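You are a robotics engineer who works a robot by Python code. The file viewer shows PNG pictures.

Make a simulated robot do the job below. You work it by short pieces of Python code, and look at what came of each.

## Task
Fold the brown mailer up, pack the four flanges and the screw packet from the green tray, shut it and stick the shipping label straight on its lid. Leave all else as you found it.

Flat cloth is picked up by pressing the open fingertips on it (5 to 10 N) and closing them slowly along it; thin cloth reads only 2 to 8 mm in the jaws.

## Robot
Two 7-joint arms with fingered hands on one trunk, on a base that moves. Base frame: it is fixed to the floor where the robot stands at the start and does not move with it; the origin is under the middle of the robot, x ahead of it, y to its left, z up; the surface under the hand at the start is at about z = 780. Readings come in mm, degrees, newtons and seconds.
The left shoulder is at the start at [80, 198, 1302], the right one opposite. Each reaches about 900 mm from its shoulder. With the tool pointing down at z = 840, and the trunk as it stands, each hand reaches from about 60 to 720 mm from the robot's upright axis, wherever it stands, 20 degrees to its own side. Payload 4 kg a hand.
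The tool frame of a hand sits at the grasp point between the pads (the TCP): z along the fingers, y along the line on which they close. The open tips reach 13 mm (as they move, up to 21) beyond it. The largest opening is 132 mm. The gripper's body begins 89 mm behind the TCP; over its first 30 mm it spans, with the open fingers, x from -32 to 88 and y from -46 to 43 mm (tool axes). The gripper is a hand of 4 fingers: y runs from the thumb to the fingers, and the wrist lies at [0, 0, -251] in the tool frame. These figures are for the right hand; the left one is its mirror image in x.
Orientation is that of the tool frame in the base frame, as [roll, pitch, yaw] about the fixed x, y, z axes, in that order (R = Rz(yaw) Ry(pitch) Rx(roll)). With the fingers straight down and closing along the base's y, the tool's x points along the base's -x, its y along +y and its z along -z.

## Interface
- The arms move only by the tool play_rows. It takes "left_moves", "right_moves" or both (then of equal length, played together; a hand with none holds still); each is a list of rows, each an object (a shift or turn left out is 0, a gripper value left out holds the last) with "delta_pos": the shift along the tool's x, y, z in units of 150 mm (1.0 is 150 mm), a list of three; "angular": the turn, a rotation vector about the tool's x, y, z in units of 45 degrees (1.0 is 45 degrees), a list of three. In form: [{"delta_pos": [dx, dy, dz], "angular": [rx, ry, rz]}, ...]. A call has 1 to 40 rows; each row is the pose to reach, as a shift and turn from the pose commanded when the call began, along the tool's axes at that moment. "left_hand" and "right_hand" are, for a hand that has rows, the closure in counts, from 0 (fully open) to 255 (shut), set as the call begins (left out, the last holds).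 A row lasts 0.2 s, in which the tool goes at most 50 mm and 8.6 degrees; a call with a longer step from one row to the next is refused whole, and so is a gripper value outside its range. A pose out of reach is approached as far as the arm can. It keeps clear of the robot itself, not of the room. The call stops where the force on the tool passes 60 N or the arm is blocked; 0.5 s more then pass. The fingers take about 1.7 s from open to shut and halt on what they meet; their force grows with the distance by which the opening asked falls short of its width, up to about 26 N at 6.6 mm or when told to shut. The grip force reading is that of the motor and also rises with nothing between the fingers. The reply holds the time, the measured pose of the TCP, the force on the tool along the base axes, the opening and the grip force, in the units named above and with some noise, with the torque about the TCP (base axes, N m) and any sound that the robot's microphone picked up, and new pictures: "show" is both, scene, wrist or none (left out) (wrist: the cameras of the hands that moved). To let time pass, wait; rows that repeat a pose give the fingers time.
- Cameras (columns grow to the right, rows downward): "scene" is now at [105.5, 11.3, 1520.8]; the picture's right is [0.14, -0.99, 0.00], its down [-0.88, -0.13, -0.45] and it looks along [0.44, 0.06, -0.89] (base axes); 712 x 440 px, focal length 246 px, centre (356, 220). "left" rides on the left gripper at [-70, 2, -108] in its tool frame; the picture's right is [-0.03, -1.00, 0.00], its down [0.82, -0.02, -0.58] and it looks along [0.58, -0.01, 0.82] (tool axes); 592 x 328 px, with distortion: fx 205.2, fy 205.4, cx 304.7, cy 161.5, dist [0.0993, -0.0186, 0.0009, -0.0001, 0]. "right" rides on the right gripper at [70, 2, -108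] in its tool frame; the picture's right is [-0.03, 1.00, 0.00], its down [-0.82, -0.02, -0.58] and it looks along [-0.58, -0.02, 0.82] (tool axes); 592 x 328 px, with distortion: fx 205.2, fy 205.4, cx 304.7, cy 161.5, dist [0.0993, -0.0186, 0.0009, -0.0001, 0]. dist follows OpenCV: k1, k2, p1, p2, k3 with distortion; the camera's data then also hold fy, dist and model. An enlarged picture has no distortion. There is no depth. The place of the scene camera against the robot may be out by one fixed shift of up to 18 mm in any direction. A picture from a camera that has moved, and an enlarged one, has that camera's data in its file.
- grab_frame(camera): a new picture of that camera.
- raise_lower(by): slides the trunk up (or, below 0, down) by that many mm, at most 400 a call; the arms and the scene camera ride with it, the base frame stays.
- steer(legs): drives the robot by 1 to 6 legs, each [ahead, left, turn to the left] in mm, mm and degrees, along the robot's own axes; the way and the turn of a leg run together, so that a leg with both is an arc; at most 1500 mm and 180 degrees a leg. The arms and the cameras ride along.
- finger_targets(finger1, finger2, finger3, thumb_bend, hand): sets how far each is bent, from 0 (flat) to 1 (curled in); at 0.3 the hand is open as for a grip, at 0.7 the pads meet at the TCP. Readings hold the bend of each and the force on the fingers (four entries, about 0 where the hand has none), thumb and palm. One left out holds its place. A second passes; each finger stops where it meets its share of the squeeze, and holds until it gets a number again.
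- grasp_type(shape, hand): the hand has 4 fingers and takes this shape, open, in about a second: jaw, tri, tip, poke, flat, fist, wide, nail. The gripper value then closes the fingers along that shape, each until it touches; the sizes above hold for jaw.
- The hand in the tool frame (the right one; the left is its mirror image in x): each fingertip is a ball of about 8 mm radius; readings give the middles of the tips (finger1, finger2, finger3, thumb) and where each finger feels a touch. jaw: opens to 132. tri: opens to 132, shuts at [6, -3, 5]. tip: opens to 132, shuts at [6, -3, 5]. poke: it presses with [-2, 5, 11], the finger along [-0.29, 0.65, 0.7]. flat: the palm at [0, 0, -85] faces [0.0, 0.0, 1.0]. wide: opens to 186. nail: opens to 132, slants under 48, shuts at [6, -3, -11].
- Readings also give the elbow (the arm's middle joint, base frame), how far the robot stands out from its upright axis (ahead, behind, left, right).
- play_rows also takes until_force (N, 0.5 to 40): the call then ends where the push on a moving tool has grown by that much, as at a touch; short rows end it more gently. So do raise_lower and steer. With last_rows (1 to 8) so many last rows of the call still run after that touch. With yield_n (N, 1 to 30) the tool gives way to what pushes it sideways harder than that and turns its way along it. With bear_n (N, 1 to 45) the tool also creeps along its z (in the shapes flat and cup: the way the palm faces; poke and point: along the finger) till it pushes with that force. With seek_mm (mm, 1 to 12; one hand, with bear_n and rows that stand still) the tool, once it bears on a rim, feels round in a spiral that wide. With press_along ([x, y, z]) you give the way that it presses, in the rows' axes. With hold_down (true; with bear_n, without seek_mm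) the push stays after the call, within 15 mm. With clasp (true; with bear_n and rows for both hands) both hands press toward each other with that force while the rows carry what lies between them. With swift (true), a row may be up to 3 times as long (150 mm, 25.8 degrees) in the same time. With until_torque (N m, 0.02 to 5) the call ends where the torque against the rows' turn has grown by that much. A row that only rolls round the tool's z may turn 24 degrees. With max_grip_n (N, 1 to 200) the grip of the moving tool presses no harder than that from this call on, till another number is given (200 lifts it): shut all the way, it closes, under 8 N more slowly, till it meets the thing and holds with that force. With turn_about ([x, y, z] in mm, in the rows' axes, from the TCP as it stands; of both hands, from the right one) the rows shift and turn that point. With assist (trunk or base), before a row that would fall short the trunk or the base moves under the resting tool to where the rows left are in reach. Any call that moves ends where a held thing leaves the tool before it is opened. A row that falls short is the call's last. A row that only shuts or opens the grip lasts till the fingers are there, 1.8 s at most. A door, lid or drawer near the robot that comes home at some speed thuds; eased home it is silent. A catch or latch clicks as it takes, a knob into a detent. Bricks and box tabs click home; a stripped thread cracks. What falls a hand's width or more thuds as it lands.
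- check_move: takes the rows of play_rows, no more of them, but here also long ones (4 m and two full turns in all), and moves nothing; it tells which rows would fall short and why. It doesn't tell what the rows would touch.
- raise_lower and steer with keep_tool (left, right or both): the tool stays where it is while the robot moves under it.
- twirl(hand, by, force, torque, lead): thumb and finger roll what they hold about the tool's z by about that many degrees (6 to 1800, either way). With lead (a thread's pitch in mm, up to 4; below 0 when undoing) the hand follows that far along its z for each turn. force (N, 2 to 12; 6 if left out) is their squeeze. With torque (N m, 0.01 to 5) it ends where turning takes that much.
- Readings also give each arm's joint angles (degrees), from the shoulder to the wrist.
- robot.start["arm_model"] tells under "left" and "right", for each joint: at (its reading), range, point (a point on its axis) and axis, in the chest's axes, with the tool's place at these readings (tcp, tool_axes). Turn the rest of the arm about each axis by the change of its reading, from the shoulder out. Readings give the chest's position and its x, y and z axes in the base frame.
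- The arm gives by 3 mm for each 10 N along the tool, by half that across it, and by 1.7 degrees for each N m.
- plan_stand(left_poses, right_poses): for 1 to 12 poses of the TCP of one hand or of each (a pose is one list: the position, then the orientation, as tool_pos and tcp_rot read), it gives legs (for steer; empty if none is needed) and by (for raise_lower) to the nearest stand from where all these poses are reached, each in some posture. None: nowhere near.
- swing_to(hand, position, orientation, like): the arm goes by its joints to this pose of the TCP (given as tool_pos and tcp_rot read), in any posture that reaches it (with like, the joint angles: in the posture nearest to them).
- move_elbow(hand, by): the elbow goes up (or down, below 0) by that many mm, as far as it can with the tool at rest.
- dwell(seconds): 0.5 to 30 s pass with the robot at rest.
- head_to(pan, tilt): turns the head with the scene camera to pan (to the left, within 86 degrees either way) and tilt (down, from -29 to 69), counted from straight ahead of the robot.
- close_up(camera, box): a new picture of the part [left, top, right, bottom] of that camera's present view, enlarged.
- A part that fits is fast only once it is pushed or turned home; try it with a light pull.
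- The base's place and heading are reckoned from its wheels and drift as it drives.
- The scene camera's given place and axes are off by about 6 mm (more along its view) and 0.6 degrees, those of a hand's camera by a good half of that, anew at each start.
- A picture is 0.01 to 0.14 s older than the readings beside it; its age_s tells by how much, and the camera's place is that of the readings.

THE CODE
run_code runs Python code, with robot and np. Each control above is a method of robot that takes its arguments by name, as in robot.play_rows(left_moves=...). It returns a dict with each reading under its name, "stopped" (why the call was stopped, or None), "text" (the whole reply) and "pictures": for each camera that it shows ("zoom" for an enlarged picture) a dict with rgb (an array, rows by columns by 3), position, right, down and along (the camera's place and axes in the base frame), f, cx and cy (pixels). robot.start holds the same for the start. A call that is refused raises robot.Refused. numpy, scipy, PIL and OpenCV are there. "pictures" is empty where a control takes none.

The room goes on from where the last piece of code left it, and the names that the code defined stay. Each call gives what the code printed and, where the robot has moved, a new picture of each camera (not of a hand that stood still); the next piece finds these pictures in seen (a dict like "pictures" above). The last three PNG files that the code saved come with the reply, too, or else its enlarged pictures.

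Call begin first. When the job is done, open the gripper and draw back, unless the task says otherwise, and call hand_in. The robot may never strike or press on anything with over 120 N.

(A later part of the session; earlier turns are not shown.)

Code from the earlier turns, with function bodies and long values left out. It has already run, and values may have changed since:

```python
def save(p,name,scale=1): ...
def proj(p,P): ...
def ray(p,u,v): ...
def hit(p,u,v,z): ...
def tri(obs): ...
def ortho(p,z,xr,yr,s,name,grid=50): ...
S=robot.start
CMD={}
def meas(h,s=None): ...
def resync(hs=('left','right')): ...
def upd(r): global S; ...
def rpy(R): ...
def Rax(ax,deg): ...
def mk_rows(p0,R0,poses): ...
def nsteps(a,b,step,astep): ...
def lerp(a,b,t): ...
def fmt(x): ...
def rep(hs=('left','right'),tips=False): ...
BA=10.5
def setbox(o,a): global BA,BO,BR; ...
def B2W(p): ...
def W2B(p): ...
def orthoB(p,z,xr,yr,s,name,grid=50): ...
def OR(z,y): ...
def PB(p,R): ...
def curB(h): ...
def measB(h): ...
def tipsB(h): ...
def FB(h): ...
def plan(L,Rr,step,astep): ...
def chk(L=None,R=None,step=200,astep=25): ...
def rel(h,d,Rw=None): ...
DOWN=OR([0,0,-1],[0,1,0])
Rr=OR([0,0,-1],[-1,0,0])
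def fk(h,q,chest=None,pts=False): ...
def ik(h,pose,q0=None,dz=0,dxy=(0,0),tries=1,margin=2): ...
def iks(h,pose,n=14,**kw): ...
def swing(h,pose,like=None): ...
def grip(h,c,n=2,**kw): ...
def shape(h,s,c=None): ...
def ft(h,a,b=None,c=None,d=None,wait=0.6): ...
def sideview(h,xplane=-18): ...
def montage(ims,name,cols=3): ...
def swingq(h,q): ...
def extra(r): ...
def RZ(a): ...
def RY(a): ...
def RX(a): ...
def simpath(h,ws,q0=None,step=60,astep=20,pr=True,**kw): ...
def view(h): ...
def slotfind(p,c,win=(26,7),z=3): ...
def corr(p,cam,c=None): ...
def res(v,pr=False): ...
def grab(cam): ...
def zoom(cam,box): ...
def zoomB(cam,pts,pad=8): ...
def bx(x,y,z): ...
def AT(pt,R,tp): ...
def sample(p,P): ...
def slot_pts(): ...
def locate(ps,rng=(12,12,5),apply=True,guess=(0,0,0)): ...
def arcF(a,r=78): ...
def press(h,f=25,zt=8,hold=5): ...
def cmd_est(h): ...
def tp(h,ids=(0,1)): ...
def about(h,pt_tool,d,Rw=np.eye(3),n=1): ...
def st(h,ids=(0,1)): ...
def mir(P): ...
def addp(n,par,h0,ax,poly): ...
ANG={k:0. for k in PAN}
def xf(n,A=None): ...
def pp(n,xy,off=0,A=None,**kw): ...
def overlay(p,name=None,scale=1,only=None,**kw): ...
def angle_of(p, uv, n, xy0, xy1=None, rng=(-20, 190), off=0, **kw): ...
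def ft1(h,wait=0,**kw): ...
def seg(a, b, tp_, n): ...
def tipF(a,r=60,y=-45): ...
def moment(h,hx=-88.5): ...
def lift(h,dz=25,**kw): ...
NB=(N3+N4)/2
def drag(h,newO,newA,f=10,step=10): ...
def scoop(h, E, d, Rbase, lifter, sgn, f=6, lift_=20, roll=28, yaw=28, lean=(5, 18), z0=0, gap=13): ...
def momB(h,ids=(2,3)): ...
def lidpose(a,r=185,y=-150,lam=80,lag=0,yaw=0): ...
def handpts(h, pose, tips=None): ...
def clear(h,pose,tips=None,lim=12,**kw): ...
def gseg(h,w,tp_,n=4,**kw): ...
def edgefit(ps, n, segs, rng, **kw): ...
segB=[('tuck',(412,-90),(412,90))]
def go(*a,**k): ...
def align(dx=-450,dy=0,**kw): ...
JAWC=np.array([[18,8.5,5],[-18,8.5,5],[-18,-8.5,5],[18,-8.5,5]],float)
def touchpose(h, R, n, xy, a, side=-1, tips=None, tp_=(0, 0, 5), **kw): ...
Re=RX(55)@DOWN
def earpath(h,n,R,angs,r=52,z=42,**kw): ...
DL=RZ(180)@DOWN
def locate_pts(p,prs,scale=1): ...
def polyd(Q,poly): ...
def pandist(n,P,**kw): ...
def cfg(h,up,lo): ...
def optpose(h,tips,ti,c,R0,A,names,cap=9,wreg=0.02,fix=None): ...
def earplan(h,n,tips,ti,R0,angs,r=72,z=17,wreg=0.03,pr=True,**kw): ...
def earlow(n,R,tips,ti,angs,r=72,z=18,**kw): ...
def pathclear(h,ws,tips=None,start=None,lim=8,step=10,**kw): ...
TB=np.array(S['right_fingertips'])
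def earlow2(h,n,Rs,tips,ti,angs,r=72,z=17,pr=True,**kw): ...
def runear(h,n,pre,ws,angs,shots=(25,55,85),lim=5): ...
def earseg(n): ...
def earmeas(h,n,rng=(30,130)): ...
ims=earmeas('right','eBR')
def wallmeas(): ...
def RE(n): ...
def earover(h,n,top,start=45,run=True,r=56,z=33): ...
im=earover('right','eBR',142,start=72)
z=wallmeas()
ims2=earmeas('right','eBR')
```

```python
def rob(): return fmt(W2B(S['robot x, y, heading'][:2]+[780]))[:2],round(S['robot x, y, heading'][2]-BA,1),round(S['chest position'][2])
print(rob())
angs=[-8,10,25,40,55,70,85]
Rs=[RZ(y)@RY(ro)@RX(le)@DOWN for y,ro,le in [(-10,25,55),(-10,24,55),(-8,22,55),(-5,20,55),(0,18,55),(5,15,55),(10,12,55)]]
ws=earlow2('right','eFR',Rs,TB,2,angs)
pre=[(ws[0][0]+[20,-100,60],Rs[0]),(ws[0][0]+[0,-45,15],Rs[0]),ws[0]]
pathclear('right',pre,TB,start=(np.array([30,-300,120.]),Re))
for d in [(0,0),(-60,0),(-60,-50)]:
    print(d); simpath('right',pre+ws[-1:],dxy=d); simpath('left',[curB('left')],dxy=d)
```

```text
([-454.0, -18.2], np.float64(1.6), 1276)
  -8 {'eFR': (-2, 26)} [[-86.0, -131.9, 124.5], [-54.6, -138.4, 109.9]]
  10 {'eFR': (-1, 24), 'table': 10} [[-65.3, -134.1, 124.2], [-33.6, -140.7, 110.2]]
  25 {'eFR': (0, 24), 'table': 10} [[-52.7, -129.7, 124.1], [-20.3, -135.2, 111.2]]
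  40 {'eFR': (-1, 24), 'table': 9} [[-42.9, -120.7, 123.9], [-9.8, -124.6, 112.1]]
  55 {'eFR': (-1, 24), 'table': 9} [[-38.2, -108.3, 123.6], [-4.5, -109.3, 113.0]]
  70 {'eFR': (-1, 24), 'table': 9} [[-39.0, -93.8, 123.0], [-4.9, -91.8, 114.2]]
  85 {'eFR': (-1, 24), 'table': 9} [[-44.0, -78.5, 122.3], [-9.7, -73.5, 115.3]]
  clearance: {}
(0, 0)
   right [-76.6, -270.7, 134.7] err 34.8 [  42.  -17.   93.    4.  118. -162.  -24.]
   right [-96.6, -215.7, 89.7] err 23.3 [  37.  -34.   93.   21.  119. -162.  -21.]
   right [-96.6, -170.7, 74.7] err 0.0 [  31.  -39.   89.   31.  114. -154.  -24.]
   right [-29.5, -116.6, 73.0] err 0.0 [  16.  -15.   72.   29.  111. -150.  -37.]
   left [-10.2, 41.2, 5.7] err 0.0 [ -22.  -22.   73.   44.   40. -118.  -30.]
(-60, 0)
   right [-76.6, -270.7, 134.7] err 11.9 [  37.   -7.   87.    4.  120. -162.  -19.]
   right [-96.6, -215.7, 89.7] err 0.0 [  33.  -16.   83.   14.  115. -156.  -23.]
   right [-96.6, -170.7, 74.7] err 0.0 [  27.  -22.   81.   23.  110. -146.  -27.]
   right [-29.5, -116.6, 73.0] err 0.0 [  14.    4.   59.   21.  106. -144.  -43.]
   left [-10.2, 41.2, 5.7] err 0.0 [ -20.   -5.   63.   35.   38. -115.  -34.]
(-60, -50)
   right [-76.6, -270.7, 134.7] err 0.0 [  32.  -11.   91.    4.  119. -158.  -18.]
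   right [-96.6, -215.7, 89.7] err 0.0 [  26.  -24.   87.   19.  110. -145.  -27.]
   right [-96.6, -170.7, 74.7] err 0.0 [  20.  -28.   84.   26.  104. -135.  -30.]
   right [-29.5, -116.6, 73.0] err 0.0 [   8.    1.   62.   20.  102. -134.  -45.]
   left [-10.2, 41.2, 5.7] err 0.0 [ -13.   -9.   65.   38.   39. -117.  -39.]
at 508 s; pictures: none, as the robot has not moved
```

```python
go(R=([20,-290,110],Re),quiet=True,rh=50)
def shift(dx=0,dy=0,dz=0,keep='both'):
    if dx or dy:
        r=upd(robot.steer(legs=[[dx,dy,0]],keep_tool=keep)); print(r['stopped'],extra(r))
    if dz:
        r=upd(robot.raise_lower(by=dz,keep_tool=keep)); print(r['stopped'],extra(r))
    for h in CMD: CMD[h]=cmd_est(h)
    print(rob())
shift(-60,-30,50)
locate([grab('left'),zoomB('scene',bx((-100,120),(-220,220),(0,)))],rng=(4,4,1.5)); rep()
ws=earlow2('right','eFR',Rs,TB,2,angs,pr=False)
pre=[(ws[0][0]+[30,-90,50],Rs[0]),(ws[0][0]+[0,-45,15],Rs[0]),ws[0]]
pathclear('right',pre,TB); simpath('right',pre+ws[-1:]); chk(R=pre+ws)
```

```text
(resync right 3.6 0.4 )
None 
None right hand out of reach, approached as far as the arm can: row 1
([-513.4, -53.8], np.float64(1.7), 1297)
locate [-0.2 -0.1 -0.1] score 39.8
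left: box [-8.0, 42.5, 16.4] F [-3.3, -0.9, 29.7] z [0.0, -0.0, -1.0] y [-0.0, -1.0, 0.0] w 127.3 ff [10.4, 3.6, 6.8, 0.0, 9.0, 0.0]
right: box [21.6, -290.5, 108.3] F [-0.6, -0.1, -0.8] z [-0.0, 0.82, -0.57] y [-0.0, 0.57, 0.82] w 106.5 ff [0.1, 0.0, 0.0, 0.1, 0.1, 0.0]
  clearance: {}
   right [-66.6, -260.7, 124.7] err 0.0 [  32.   -6.   82.    4.  112. -152.  -27.]
   right [-96.6, -215.7, 89.7] err 0.0 [  29.  -20.   84.   15.  107. -144.  -32.]
   right [-96.6, -170.7, 74.7] err 0.0 [  23.  -25.   82.   21.  102. -135.  -35.]
   right [-29.5, -116.6, 73.0] err 0.0 [  10.    3.   59.   17.   99. -133.  -50.]
every row is in reach
right fingertips at the last pose, as now bent (base frame): [[327.0, -38.0, 902.0], [361.0, -29.0, 895.0], [360.0, -102.0, 797.0], [326.0, -112.0, 805.0]]
at 514 s; pictures: scene, right, 550_zoom.png
```

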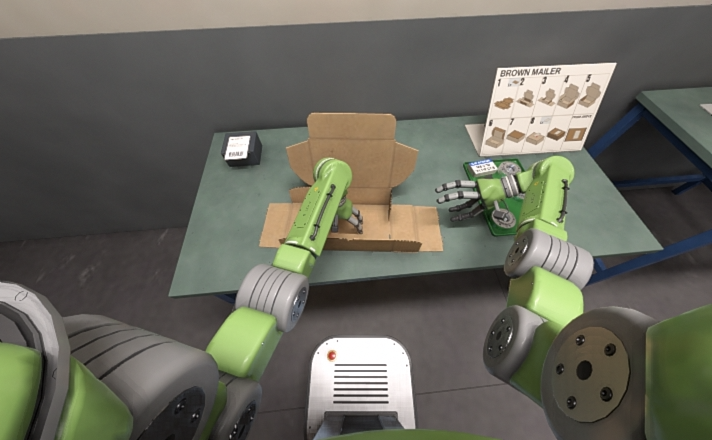

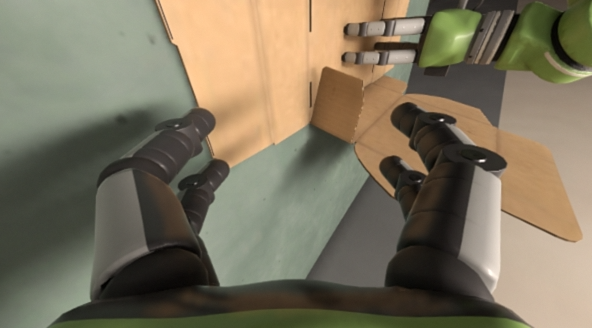

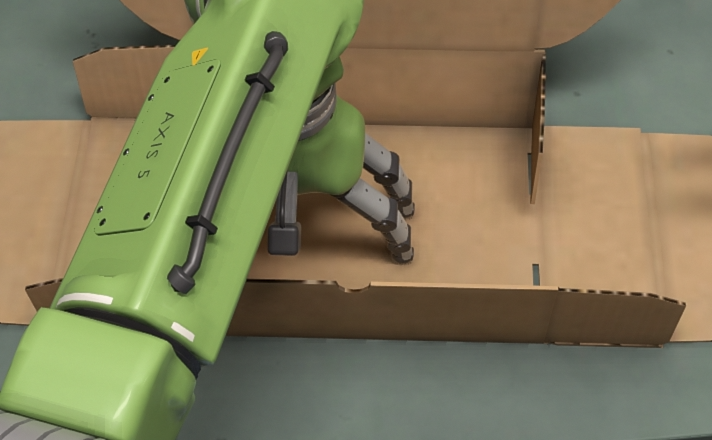

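```python
ok=runear('right','eFR',pre,ws,angs,shots=(25,85))
if ok:
    go(R=rel('right',[0,-90,15]),quiet=True); grip('right',250,3)
    wallmeas(); ims=earmeas('right','eFR'); montage(ims,'b.png',2)
    earover('right','eFR',140,start=42,run=False)
```

```text
right: box [-97.3, -171.4, 74.0] F [0.5, -0.5, -0.5] z [-0.1, 0.85, -0.52] y [0.44, 0.51, 0.74] w 106.5 ff [0.0, 0.1, 0.0, 0.0, 0.1, 0.0]
10 [-0.7, 0.6, -0.3] [0.0, 0.1, 0.5, 0.0, 0.1, 0.0]
25 [-0.9, 0.3, -0.8] [0.0, 0.0, 0.9, 0.0, 0.1, 0.0]
40 [-0.5, 0.2, 0.0] [0.0, 0.0, 1.0, 0.0, 0.0, 0.0]
55 [-1.1, -1.0, 0.7] [0.1, 0.0, 1.0, 0.0, 0.1, 0.0]
70 [-0.3, 0.1, -0.2] [0.0, 0.1, 0.8, 0.0, 0.0, 0.0]
85 [-0.6, -0.1, 0.3] [0.0, 0.0, 0.6, 0.1, 0.1, 0.1]
B 77.5 F 89.5
eFR 48.0
  42 [-71.8, -194.0, 37.7] {'eFR': (0, 15)}
  65 [-47.8, -178.6, 37.9] {'eFR': (0, 15)}
  80 [-37.0, -162.4, 38.0] {'eFR': (0, 15)}
  95 [-31.4, -145.6, 38.1] {'eFR': (0, 3)}
  110 [-28.9, -133.2, 38.1] {'eFR': (0, 3)}
  120 [-28.8, -124.5, 38.1] {'eBR': (8, 25), 'eFR': (0, 3)}
  130 [-30.0, -115.6, 38.1] {'eBR': (7, 26), 'eFR': (0, 3)}
  140 [-32.7, -106.8, 38.1] {'eBR': (6, 28), 'eFR': (0, 3)}
   right [-71.8, -194.0, 37.7] err 0.0 [  24.  -19.   61.   40.   95. -129.  -63.]
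   right [-32.7, -106.8, 38.1] err 0.0 [   8.    2.   49.   30.   93. -127.  -67.]
every row is in reach
right fingertips at the last pose, as now bent (base frame): [[321.0, -64.0, 822.0], [354.0, -50.0, 822.0], [358.0, -60.0, 808.0], [325.0, -74.0, 808.0]]
at 532 s; pictures: scene, right, a.png, b.png
```

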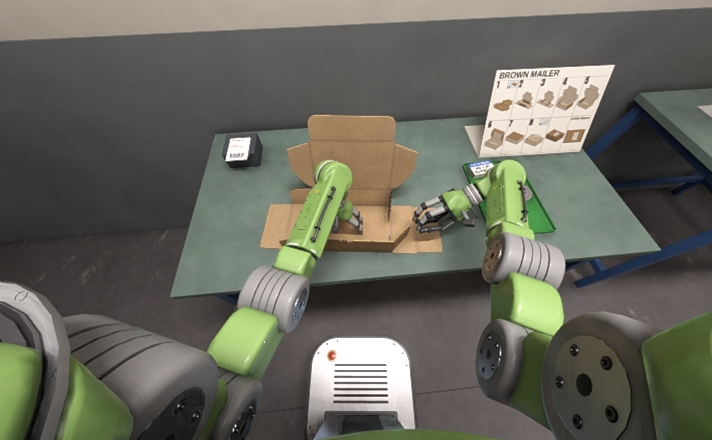

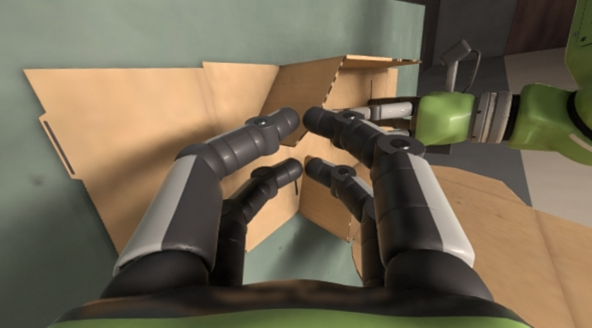

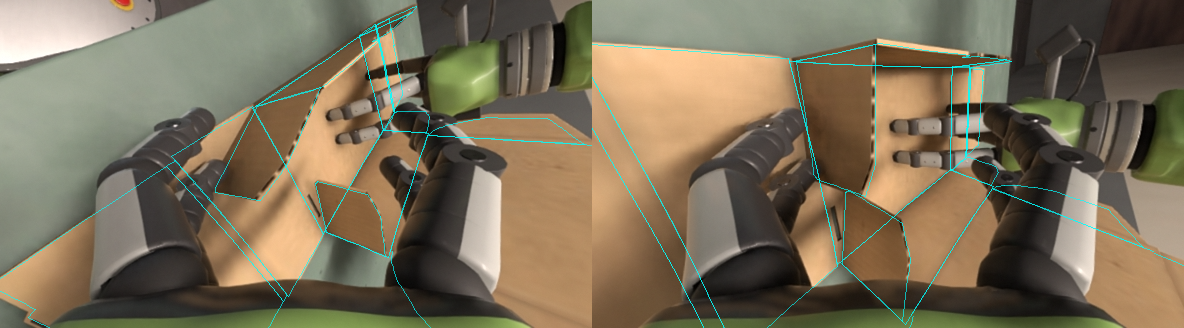

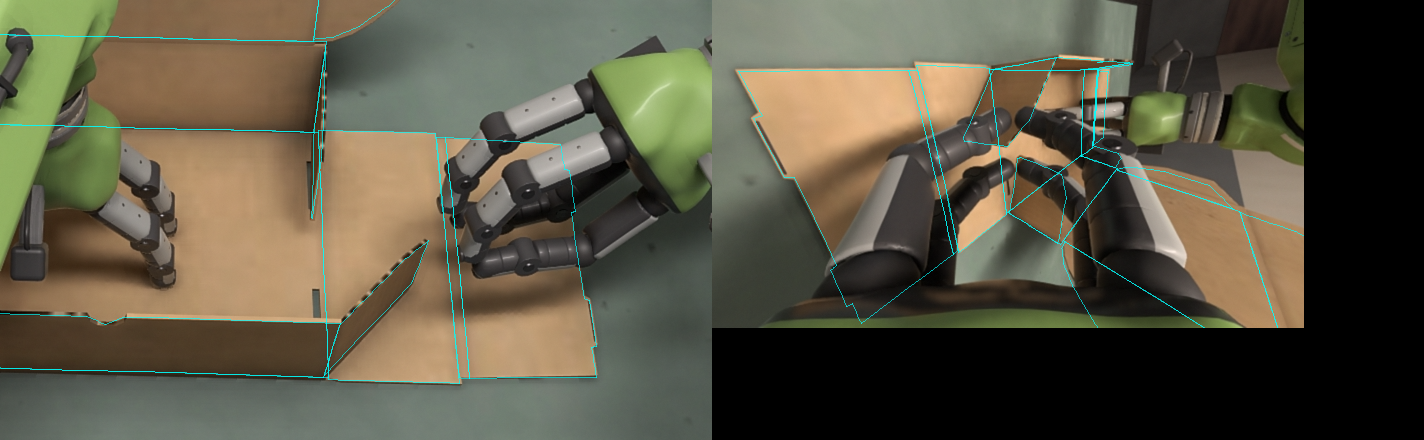

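```python
im=earover('right','eFR',143,start=42)
z=wallmeas(); ims2=earmeas('right','eFR'); montage([im,overlay(z)]+ims2,'a.png',2)
```

```text
[1.4, -2.0, 1.0] [1.5, 0.1, 0.0, 0.1, 0.0, 0.1]
B 77.75 F 83.5
eFR 97.5
at 542 s; pictures: scene, right, a.png
```

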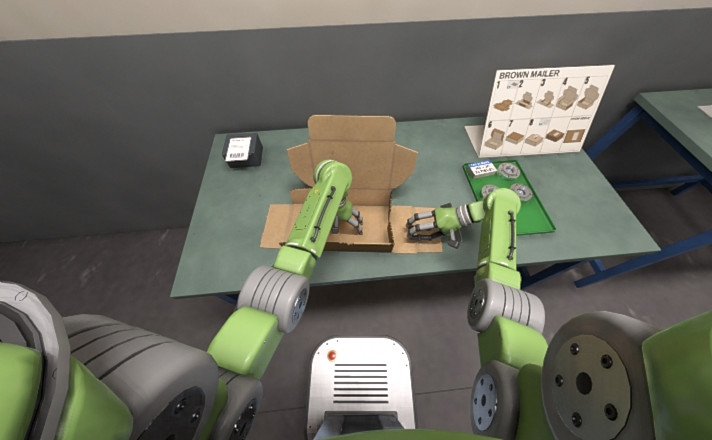

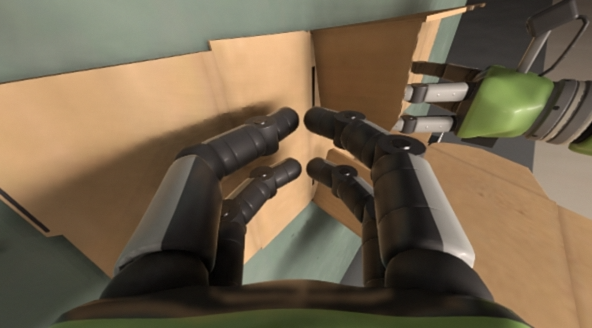

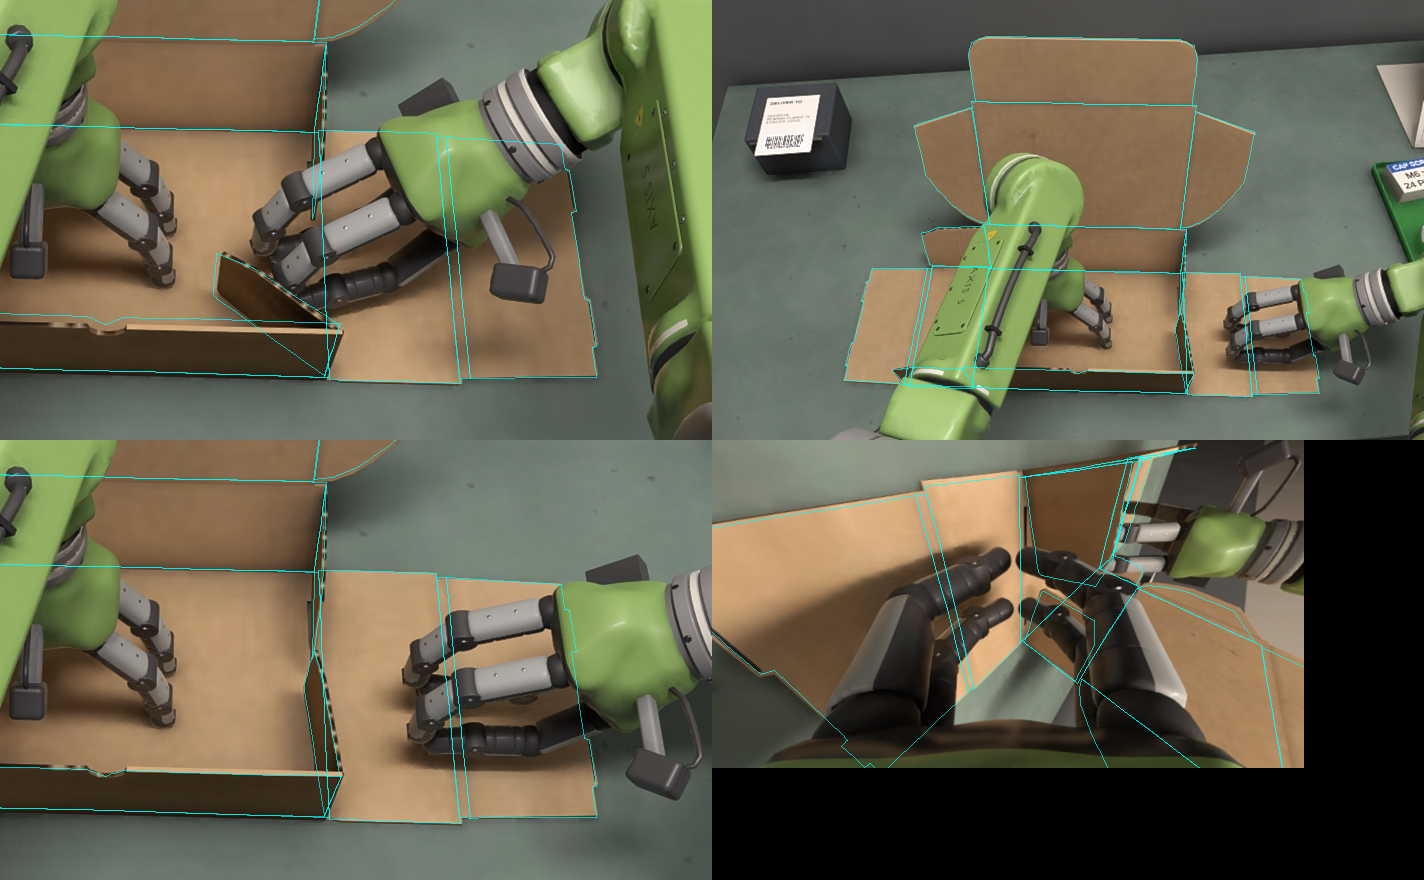

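```python
My=np.diag([1,-1,1.]); Mx=np.diag([-1,1,1.])
def MR(R): return My@R@Mx
def MP(w): return (My@np.array(w[0],float),MR(w[1]))
lift('left',22)
wl=[([-15,60,130],DL),([-10,200,140],RX(-25)@DL),([10,280,115],MR(Re))]
wr=[([-20,-190,130],RX(40)@DOWN),([-15,-120,135],RX(10)@DOWN),([-12,-42,120],DOWN)]
pathclear('left',wl); pathclear('right',wr)
go(L=wl[0],quiet=True); go(L=wl[1:],R=wr[:2],lh=50,quiet=True,astep=8); go(R=wr[2],quiet=True)
shift(0,100,0)
go(R=([-12,-40,30],DOWN),rh=20,hold=3); press('right',28)
locate([grab('right'),zoomB('scene',bx((-100,120),(-220,220),(0,)))],rng=(6,6,1.5)); rep(); wallmeas()
TL=np.array(S['left_fingertips']); print(TL)
RsL=[MR(R) for R in Rs]
ws=earlow2('left','eFL',RsL,TL,2,angs)
pre=[(ws[0][0]+[30,90,50],RsL[0]),(ws[0][0]+[0,45,15],RsL[0]),ws[0]]
pathclear('left',pre,TL); simpath('left',pre+ws[-1:]); chk(L=pre+ws)
```

```text
(resync left 9.5 0.5 )
  clearance: {}
  clearance: {}
None 
([-513.0, 55.2], np.float64(1.8), 1284)
right: box [-13.3, -39.6, 29.6] F [-0.2, -0.3, 0.3] z [0.0, -0.0, -1.0] y [0.0, 1.0, 0.0] w 121.9 ff [0.1, 0.0, 0.0, 0.0, 0.0, 0.0]
  >> touch row 8 (
right: box [-11.8, -40.3, 15.2] F [-5.8, -1.3, 29.0] z [0.0, 0.0, -1.0] y [0.0, 1.0, 0.0] w 121.9 ff [8.2, 5.4, 1.8, 0.0, 13.0, 0.1]
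   tips [[-28.9, 28.7, 10.0], [6.8, 29.1, 10.6], [5.7, -109.2, 9.9], [-31.3, -108.6, 10.1]] J [-11.9, -11.8, 65.8, 41.7, 39.6, -117.5, -36.6] elb [-310.8, -121.0, 272.3]
locate [-1.4  1.6  0.6] score 36.7
left: box [14.0, 281.2, 118.0] F [0.2, -0.2, 0.5] z [-0.01, -0.82, -0.57] y [-0.01, -0.57, 0.82] w 105.1 ff [0.1, 0.0, 0.1, 0.0, 0.0, 0.0]
right: box [-10.8, -41.7, 15.2] F [-5.8, -1.2, 29.0] z [0.0, 0.0, -1.0] y [0.01, 1.0, 0.0] w 121.9 ff [8.2, 5.4, 1.8, 0.0, 13.0, 0.1]
B 77.75 F 84.5
[[-17.9  61.6   5. ]
 [ 17.9  60.2   4.8]
 [ 18.3 -61.4   5.6]
 [-19.5 -61.2   4.7]]
  -8 {'eFL': (-3, 26), 'table': 8} [[-87.5, 132.7, 123.5], [-56.2, 139.2, 107.4]]
  10 {'eFL': (-1, 24)} [[-66.9, 135.0, 125.8], [-35.3, 141.5, 110.3]]
  25 {'eFL': (-1, 24)} [[-54.4, 130.5, 127.8], [-22.0, 136.0, 113.4]]
  40 {'eFL': (-1, 24)} [[-44.6, 121.5, 129.5], [-11.6, 125.4, 116.3]]
  55 {'eFL': (-1, 24)} [[-40.0, 109.0, 130.9], [-6.3, 110.0, 118.8]]
  70 {'eFL': (-1, 24)} [[-40.9, 94.5, 131.6], [-6.6, 92.5, 121.4]]
  85 {'eFL': (-1, 24)} [[-45.9, 79.2, 131.6], [-11.5, 74.2, 123.2]]
  clearance: {}
   left [-68.2, 260.9, 122.8] err 0.0 [  28.   -5.   82.    4.  113. -152.  -25.]
   left [-98.2, 215.9, 87.8] err 0.0 [  24.  -19.   84.   15.  107. -144.  -30.]
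   left [-98.2, 170.9, 72.8] err 0.0 [  18.  -23.   82.   21.  103. -134.  -34.]
   left [-31.5, 116.8, 81.4] err 0.0 [   6.    5.   60.   16.  101. -134.  -47.]
every row is in reach
left fingertips at the last pose, as now bent (base frame): [[307.0, 119.0, 912.0], [342.0, 117.0, 905.0], [326.0, 188.0, 807.0], [290.0, 191.0, 815.0]]
at 558 s; pictures: scene, right, left, 593_zoom.png, 595_zoom.png
```

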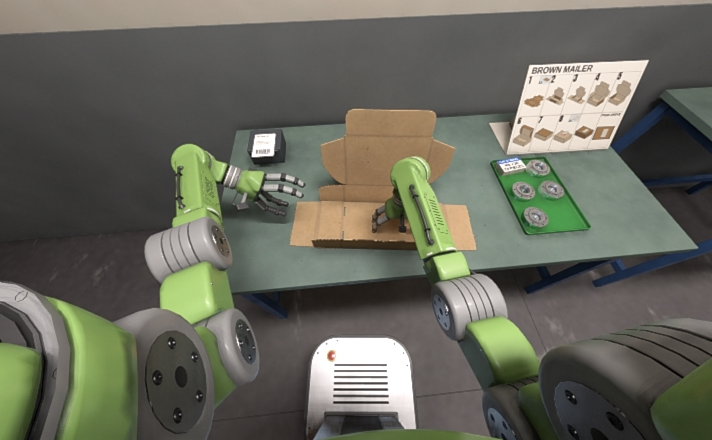

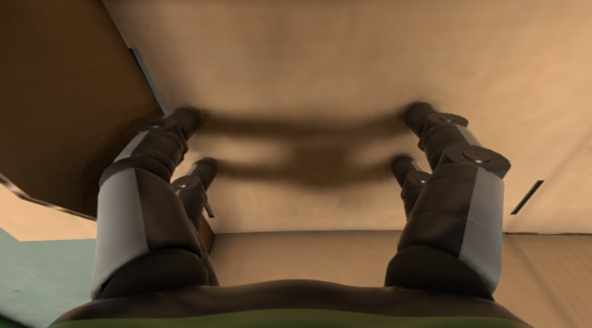

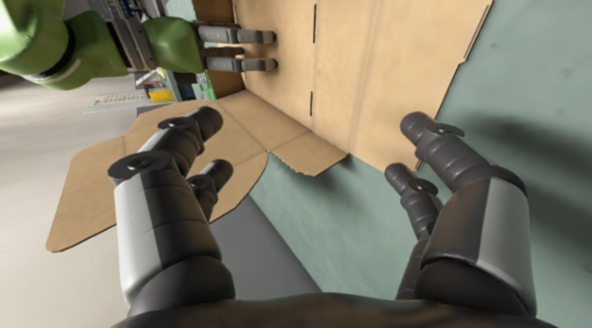

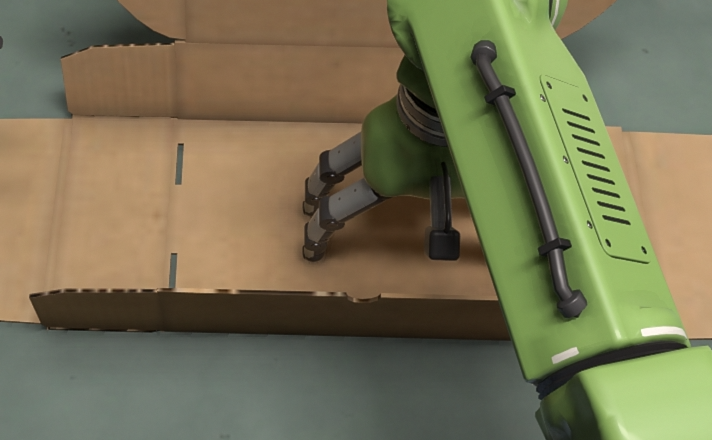

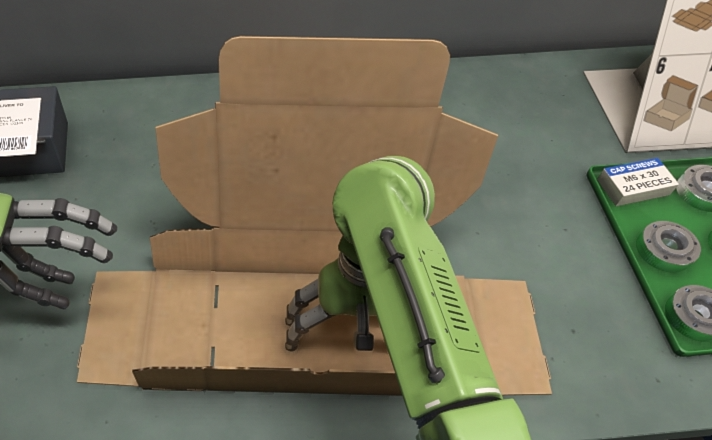

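```python
ok=runear('left','eFL',pre,ws,angs,shots=())
if ok:
    go(L=rel('left',[0,90,15]),quiet=True); grip('left',250,3)
    wallmeas(); ims=earmeas('left','eFL')
    if 38<ANG['eFL']<65:
        im=earover('left','eFL',141,start=ANG['eFL']-6)
        z=wallmeas(); ims2=earmeas('left','eFL'); montage([im,overlay(z)]+ims2,'a.png',2)
```

```text
left: box [-97.8, 170.5, 75.2] F [-0.2, 0.2, 0.0] z [-0.1, -0.85, -0.52] y [0.44, -0.51, 0.74] w 105.1 ff [0.0, 0.0, 0.1, 0.0, 0.0, 0.0]
10 [0.6, -0.2, 0.7] [0.0, 0.0, 0.7, 0.0, 0.1, 0.0]
25 [-1.4, 0.6, -0.5] [0.1, 0.0, 1.0, 0.1, 0.0, 0.1]
40 [-0.5, 0.4, 0.6] [0.1, 0.0, 0.7, 0.0, 0.0, 0.0]
55 [0.0, 1.0, -1.0] [0.0, 0.0, 0.7, 0.0, 0.0, 0.1]
70 [-0.5, -0.6, 0.5] [0.1, 0.1, 0.5, 0.0, 0.0, 0.1]
85 [-1.3, 1.5, 0.0] [0.0, 0.1, 0.6, 0.0, 0.0, 0.0]
B 77.75 F 89.0
eFL 52.75
[0.1, 0.3, 0.0] [1.4, 0.1, 0.0, 0.0, 0.1, 0.0]
B 77.5 F 83.25
eFL 96.0
at 587 s; pictures: scene, left, a.png
```

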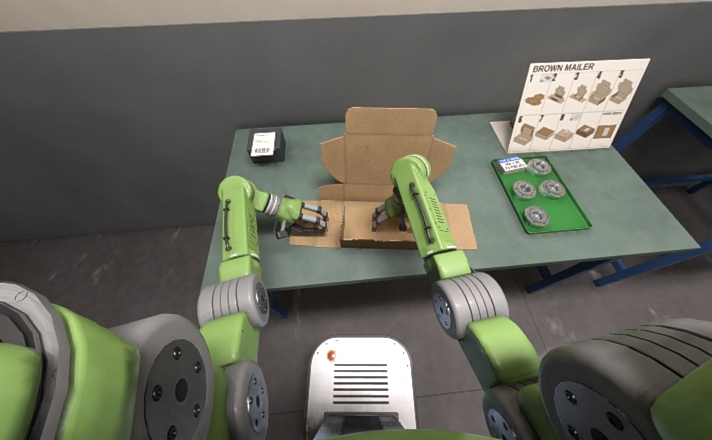

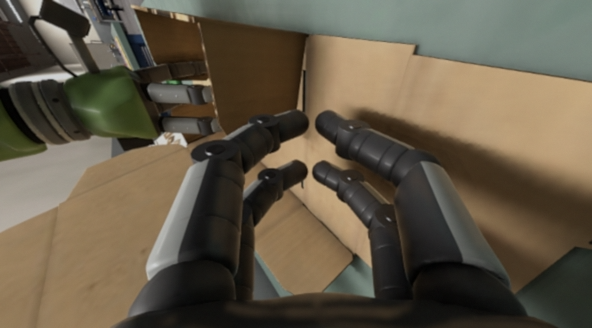

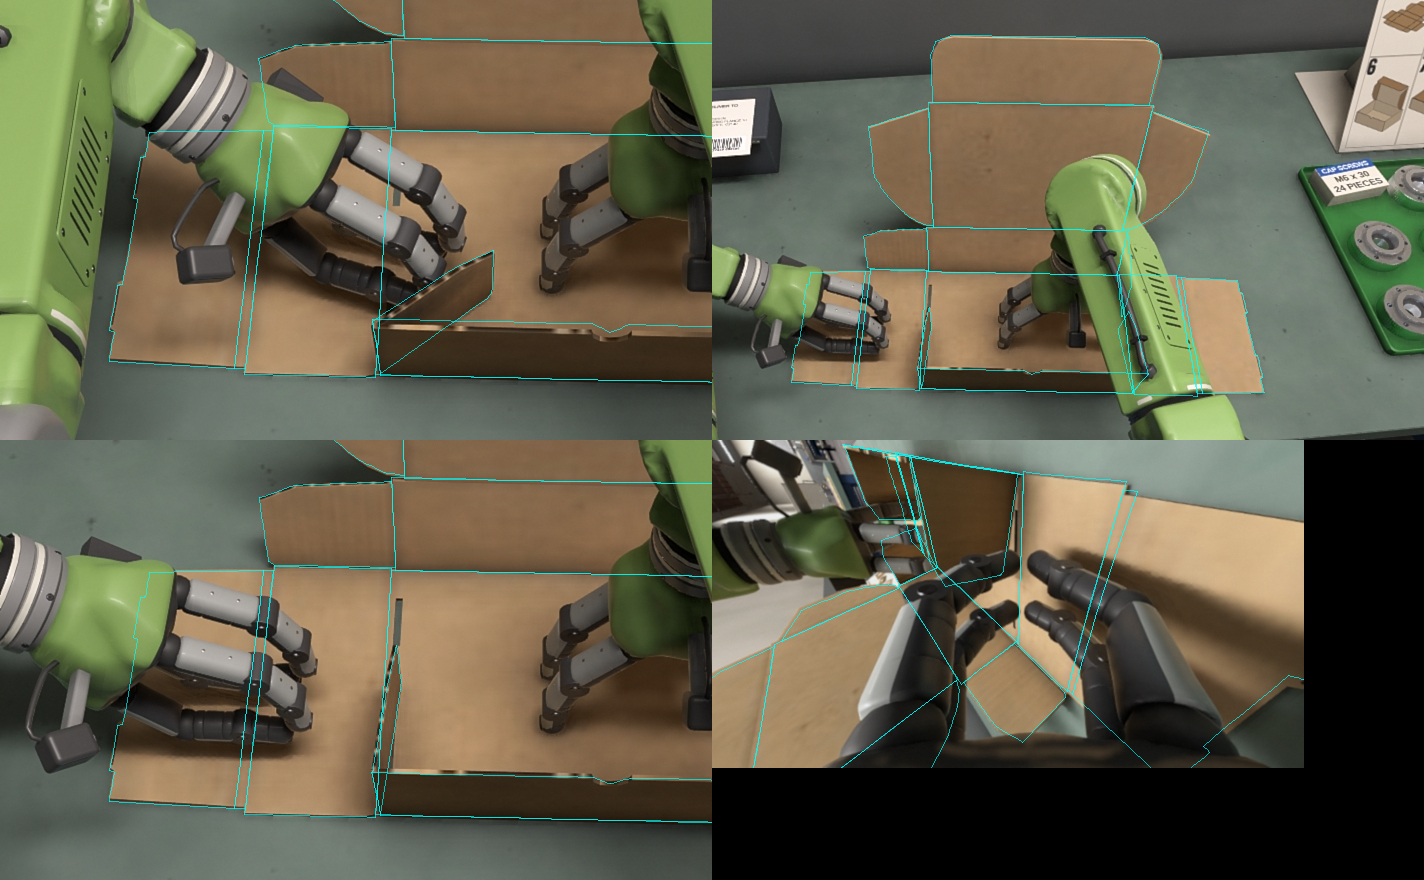

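```python
go(L=([0,280,100],MR(Re)),quiet=True,lh=50)
shift(60,-35,0)
locate([grab('right'),zoomB('scene',bx((-100,120),(-220,220),(0,)))],rng=(6,6,1.5)); rep()
RsB=[MR(RZ(y)@RY(-ro)@RX(le)@DOWN) for y,ro,le in [(8,45,68),(5,42,68),(0,38,68),(-3,32,66),(-6,26,63),(-10,20,60),(-14,15,58)]]
ws=earlow2('left','eBL',RsB[:1],TL,3,angs[:1],z=18)+earlow2('left','eBL',RsB[1:],TL,3,angs[1:],B=88,z=18)
pre=[(ws[0][0]+[-10,110,45],RsB[0]),(ws[0][0]+[0,65,8],RsB[0]),ws[0]]
pathclear('left',pre,TL); simpath('left',pre+ws[-1:]); chk(L=pre+ws)
```

```text
None 
([-456.6, 22.4], np.float64(1.2), 1280)
locate [-0.5  0.8 -0.1] score 28.2
left: box [-0.0, 278.9, 101.3] F [0.2, 0.3, 0.2] z [0.0, -0.82, -0.58] y [-0.0, -0.58, 0.82] w 104.7 ff [0.0, 0.0, 0.0, 0.0, 0.1, 0.0]
right: box [-7.7, -41.2, 15.7] F [-2.1, -1.1, 27.9] z [-0.0, 0.0, -1.0] y [0.01, 1.0, 0.0] w 120.6 ff [13.0, 0.2, 3.4, 0.0, 11.4, 0.0]
  -8 {'eBL': (-2, 38), 'table': 6} [[26.4, 165.2, 96.4], [52.4, 162.2, 120.9]]
  10 {'eBL': (0, 36)} [[7.3, 163.0, 105.2], [34.7, 161.3, 128.2]]
  25 {'eBL': (0, 36)} [[-1.4, 153.0, 110.9], [27.5, 153.7, 131.9]]
  40 {'eBL': (-1, 36)} [[-5.2, 138.1, 116.7], [25.7, 140.4, 134.7]]
  55 {'eBL': (-1, 36)} [[-4.7, 118.5, 120.3], [27.7, 122.7, 134.9]]
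  70 {'eBL': (0, 36)} [[1.2, 96.8, 122.1], [34.5, 103.6, 133.3]]
  85 {'eBL': (-1, 36)} [[9.5, 76.2, 122.8], [43.1, 85.5, 131.0]]
  clearance: {'table': (6, 2, None)}
   left [71.5, 295.4, 115.0] err 0.0 [  35.   27.   30.   19.  127. -149.  -99.]
   left [81.5, 250.4, 78.0] err 0.0 [  31.   26.   23.   23.  119. -137. -109.]
   left [81.5, 185.4, 70.0] err 0.0 [  24.   15.   29.   32.  117. -129. -109.]
   left [29.8, 119.3, 79.5] err 0.0 [  15.  -27.   54.   68.   92. -105.  -67.]
every row is in reach
left fingertips at the last pose, as now bent (base frame): [[362.0, 125.0, 902.0], [394.0, 137.0, 911.0], [397.0, 206.0, 811.0], [364.0, 194.0, 802.0]]
at 591 s; pictures: scene, left, 628_zoom.png
```

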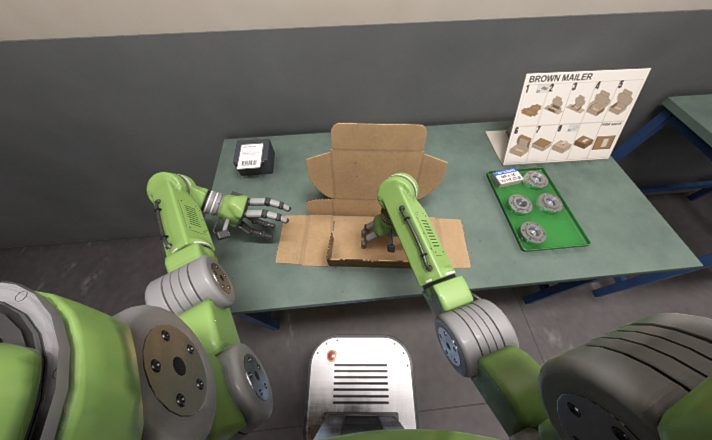

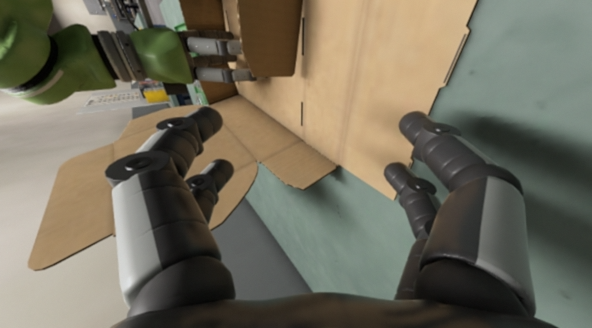

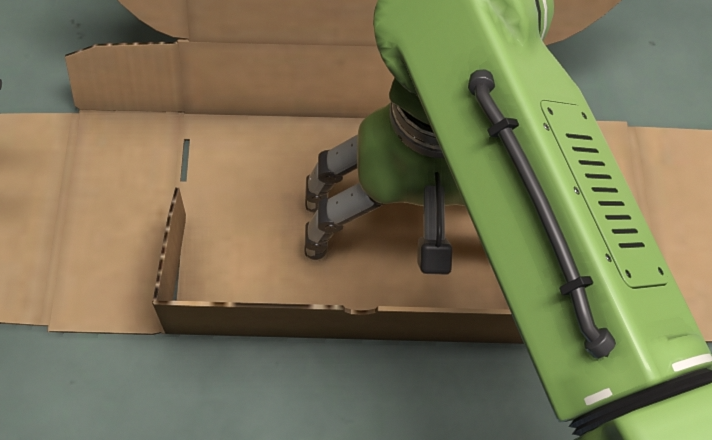

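```python
ok=runear('left','eBL',pre,ws,angs,shots=())
if ok:
    go(L=rel('left',[0,90,12]),quiet=True); grip('left',250,3)
    wallmeas(); ims=earmeas('left','eBL'); montage(ims,'b.png',2)
    ANG['B']=82
    earover('left','eBL',141,start=ANG['eBL']-8,run=False,r=52)
```

```text
left: box [82.2, 185.0, 70.6] F [0.5, -0.7, 1.2] z [0.13, -0.95, -0.27] y [-0.7, -0.28, 0.65] w 104.7 ff [0.1, 0.0, 0.1, 0.1, 0.1, 0.1]
10 [0.2, -0.6, -0.6] [0.0, 0.0, 0.0, 0.0, 0.5, 0.0]
25 [1.7, 0.3, -0.3] [0.0, 0.0, 0.0, 0.0, 0.8, 0.0]
40 [1.0, 0.7, -0.3] [0.0, 0.1, 0.0, 0.1, 0.6, 0.0]
55 [1.5, 0.9, 0.8] [0.0, 0.1, 0.0, 0.1, 0.8, 0.0]
70 [0.8, 0.3, 0.3] [0.1, 0.1, 0.0, 0.0, 0.6, 0.1]
85 [0.4, 0.7, 0.8] [0.0, 0.0, 0.1, 0.0, 0.7, 0.0]
B 85.5 F 83.75
eBL 50.75
  42.75 [80.0, 192.6, 39.1] {'eBL': (0, 15)}
  65 [56.7, 178.3, 42.4] {'eBL': (0, 15)}
  80 [45.8, 162.4, 43.9] {'eBL': (0, 15)}
  95 [40.1, 145.0, 44.7] {'eBL': (0, 15)}
  110 [38.0, 132.2, 44.9] {'eBL': (0, 0)}
  120 [38.2, 123.7, 44.8] {'eBL': (0, 0)}
  130 [39.6, 115.3, 44.6] {'eBL': (0, 0)}
  141 [42.7, 106.3, 44.1] {'eBL': (0, 0), 'eFL': (9, 29)}
   left [80.0, 192.6, 39.1] err 0.0 [  19.   13.   39.   32.   95. -128.  -62.]
   left [42.7, 106.3, 44.1] err 0.0 [  9. -27.  51.  69.  78. -95. -47.]
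every row is in reach
left fingertips at the last pose, as now bent (base frame): [[382.0, 140.0, 828.0], [411.0, 161.0, 828.0], [405.0, 170.0, 814.0], [374.0, 149.0, 813.0]]
at 612 s; pictures: scene, left, b.png
```

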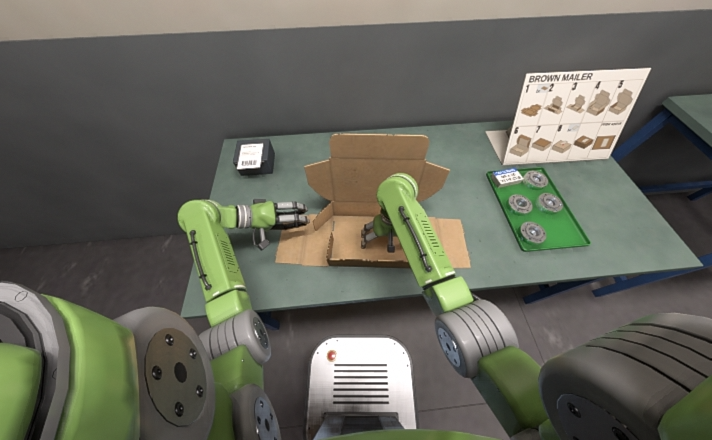

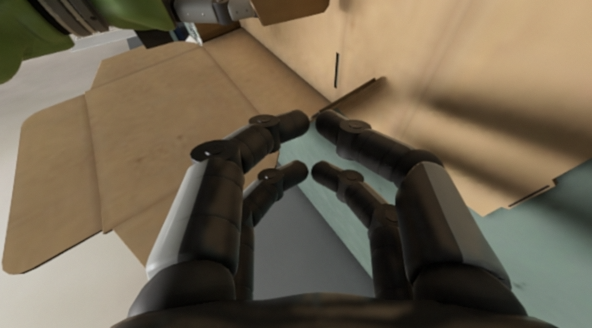

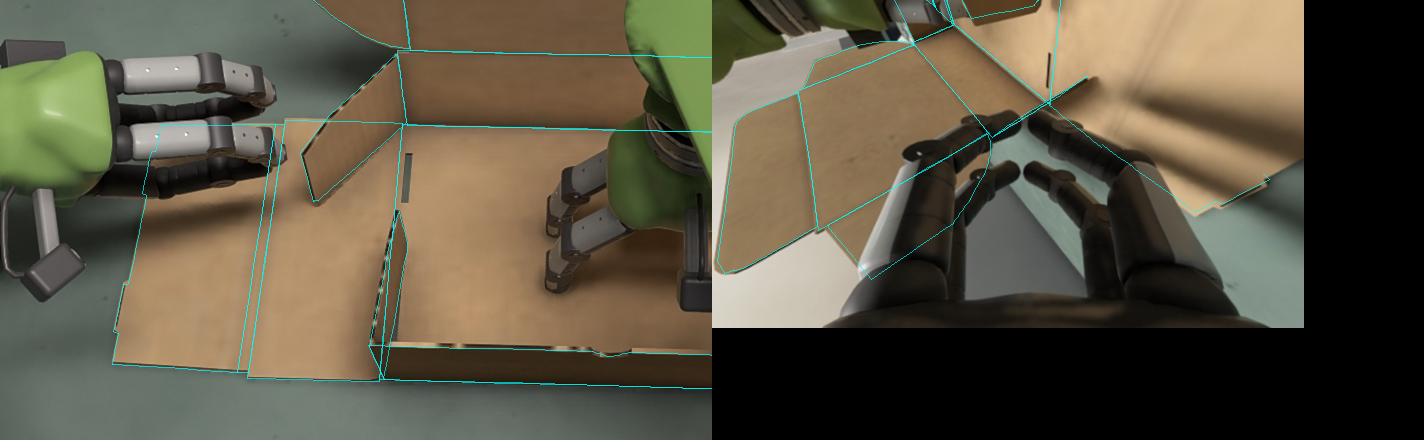

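```python
im=earover('left','eBL',143,start=43,r=53)
z=wallmeas(); ims2=earmeas('left','eBL'); montage([im,overlay(z)]+ims2,'a.png',2); print(ANG)
```

```text
[-0.6, 2.6, 0.1] [0.0, 1.6, 0.1, 0.0, 0.1, 0.1]
B 76.25 F 84.0
eBL 94.0
{'floor': 0.0, 'F': np.float64(84.0), 'B': np.float64(76.25), 'lid': 0, 'tuck': 0.0, 'eBL': np.float64(94.0), 'eFL': np.float64(96.0), 'SL': 0.0, 'TL': 0.0, 'IL': 0.0, 'wL': 0.0, 'eBR': np.float64(94.25), 'eFR': np.float64(97.5), 'SR': 0.0, 'TR': 0.0, 'IR': 0.0, 'wR': 0.0}
at 622 s; pictures: scene, left, a.png
```

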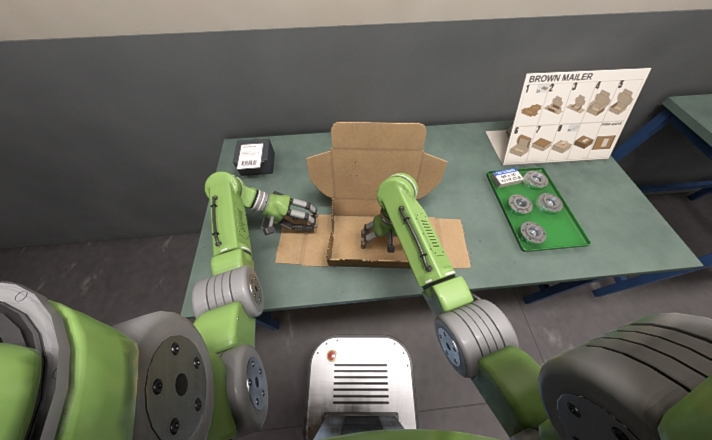

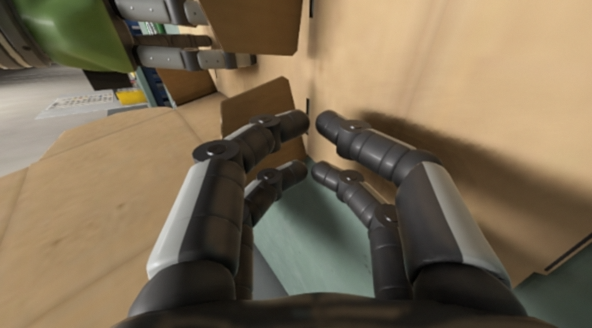

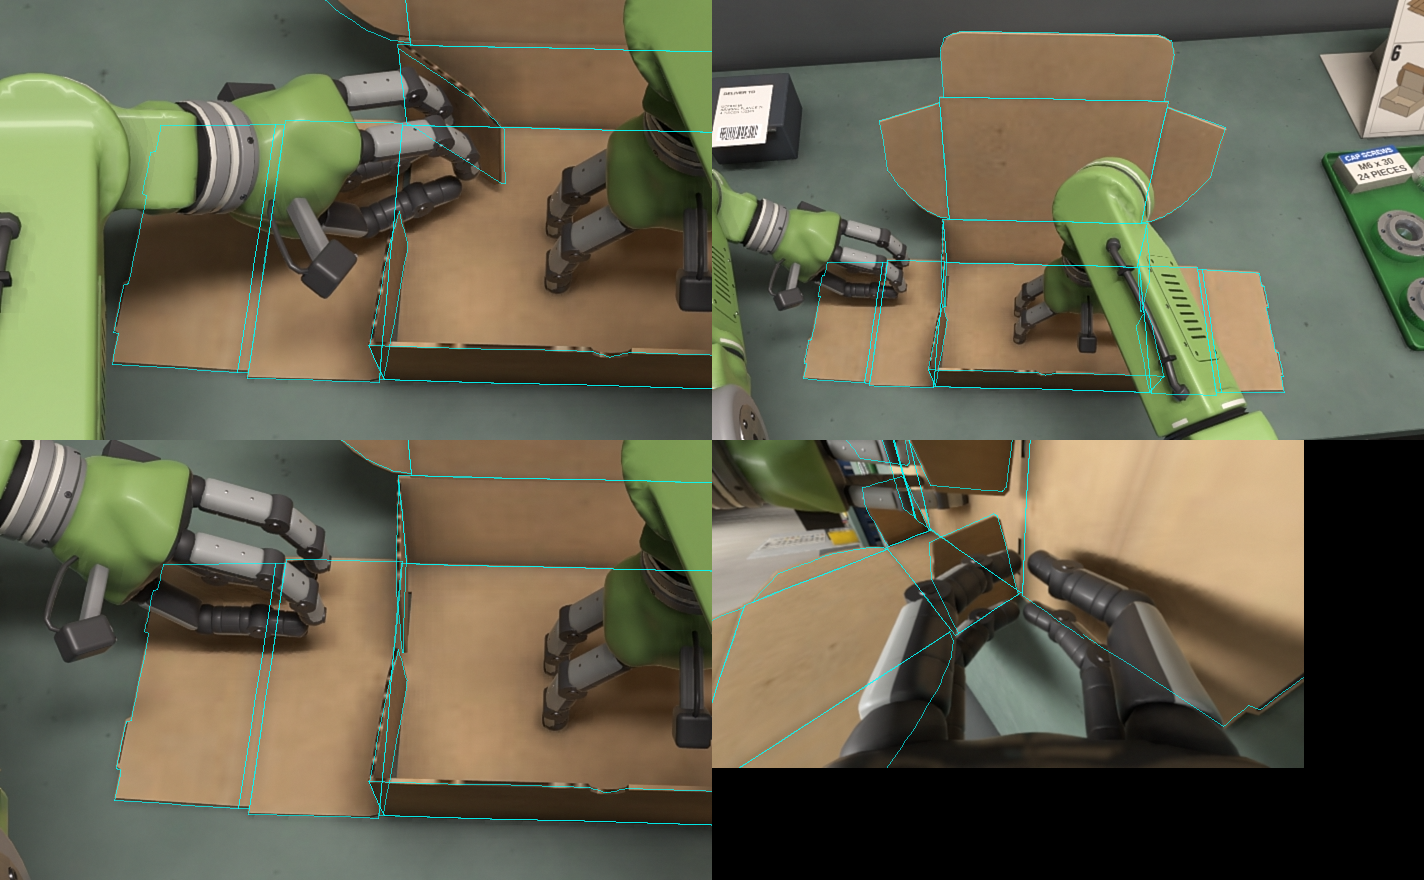

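```python
go(L=([0,290,110],MR(RX(20)@DOWN)),quiet=True,astep=8)
lift('right',18); grip('right',120,3)
go(R=[([-8,-30,115],DOWN),([-5,-50,115],Rr),([-5,-58,30],Rr)],astep=8,quiet=True,hold=1); press('right',32)
shape('left','nail',175); TN=np.array(S['left_fingertips']); print(TN)
locate([grab('right'),zoomB('scene',bx((-100,120),(-220,220),(0,)))],rng=(4,4,1.5))
L3=np.array([18,-29.,-11]); L4=np.array([-18,-29.,-11]); LB=(L3+L4)/2
def sideA(s,S_,phi): return {'S'+s:S_,'T'+s:phi/2,'I'+s:phi/2}
def raisepose(s,S_,phi,lam,rho=55,x=0):
    sy=1 if s=='L' else -1; A=sideA(s,S_,phi)
    c=pp('I'+s,(x,sy*(218+rho)),-9.5,**A)
    return AT(c,RX(-sy*lam)@(DL if sy>0 else DOWN),NB)
RAISE=[(18,16,45),(32,20,40),(48,20,33),(64,20,25),(80,20,15),(90,28,5),(90,50,0),(90,75,0)]
for S_,phi,lam in RAISE:
    w=raisepose('L',S_,phi,lam); print(S_,phi,fmt(w[0]),clear('left',w,TN,8,**sideA('L',S_,phi)))
simpath('left',[raisepose('L',*RAISE[i]) for i in (0,3,7)])
```

```text
(resync right 6.3 0.4 )
  >> touch row 7 (
right: box [-2.5, -56.9, 17.1] F [-4.3, -2.4, 34.2] z [-0.0, 0.01, -1.0] y [-1.0, -0.0, 0.0] w 70.4 ff [15.0, 10.3, 9.2, 0.0, 0.1, 0.1]
   tips [[-46.9, -74.7, 11.6], [-47.2, -38.6, 11.6], [38.5, -39.0, 11.7], [40.8, -74.7, 11.7]] J [-16.1, -19.0, 57.8, 63.5, 46.5, -128.5, -116.3] elb [-293.4, -149.7, 239.2]
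[[-17.6  28.1 -11. ]
 [ 19.   28.4 -10.8]
 [ 18.1 -28.2 -10.9]
 [-18.6 -29.5 -11.5]]
locate [0.7 0.1 0.2] score 30.5
18 16 [-0.0, 236.1, 64.2] {'IL': (-1, 24)}
32 20 [-0.0, 216.5, 95.2] {'IL': (-1, 24)}
48 20 [-0.0, 188.1, 119.4] {'IL': (-1, 24)}
64 20 [-0.0, 153.5, 134.3] {'IL': (-1, 24)}
80 20 [-0.0, 115.6, 138.0] {'IL': (-1, 24)}
90 28 [-0.0, 84.1, 130.9] {'IL': (-1, 24)}
90 50 [-0.0, 65.2, 117.5] {'IL': (-1, 24)}
90 75 [-0.0, 49.4, 97.6] {'IL': (-1, 24)}
   left [-0.0, 236.1, 64.2] err 0.0 [  25.  -12.   64.   39.   98. -142.  -53.]
   left [-0.0, 153.5, 134.3] err 0.0 [   4.  -27.   83.   54.   83. -143.  -30.]
   left [-0.0, 49.4, 97.6] err 0.0 [ -26.  -15.   74.   50.   53. -139.  -12.]
at 639 s; pictures: scene, right, left, 669_zoom.png
```

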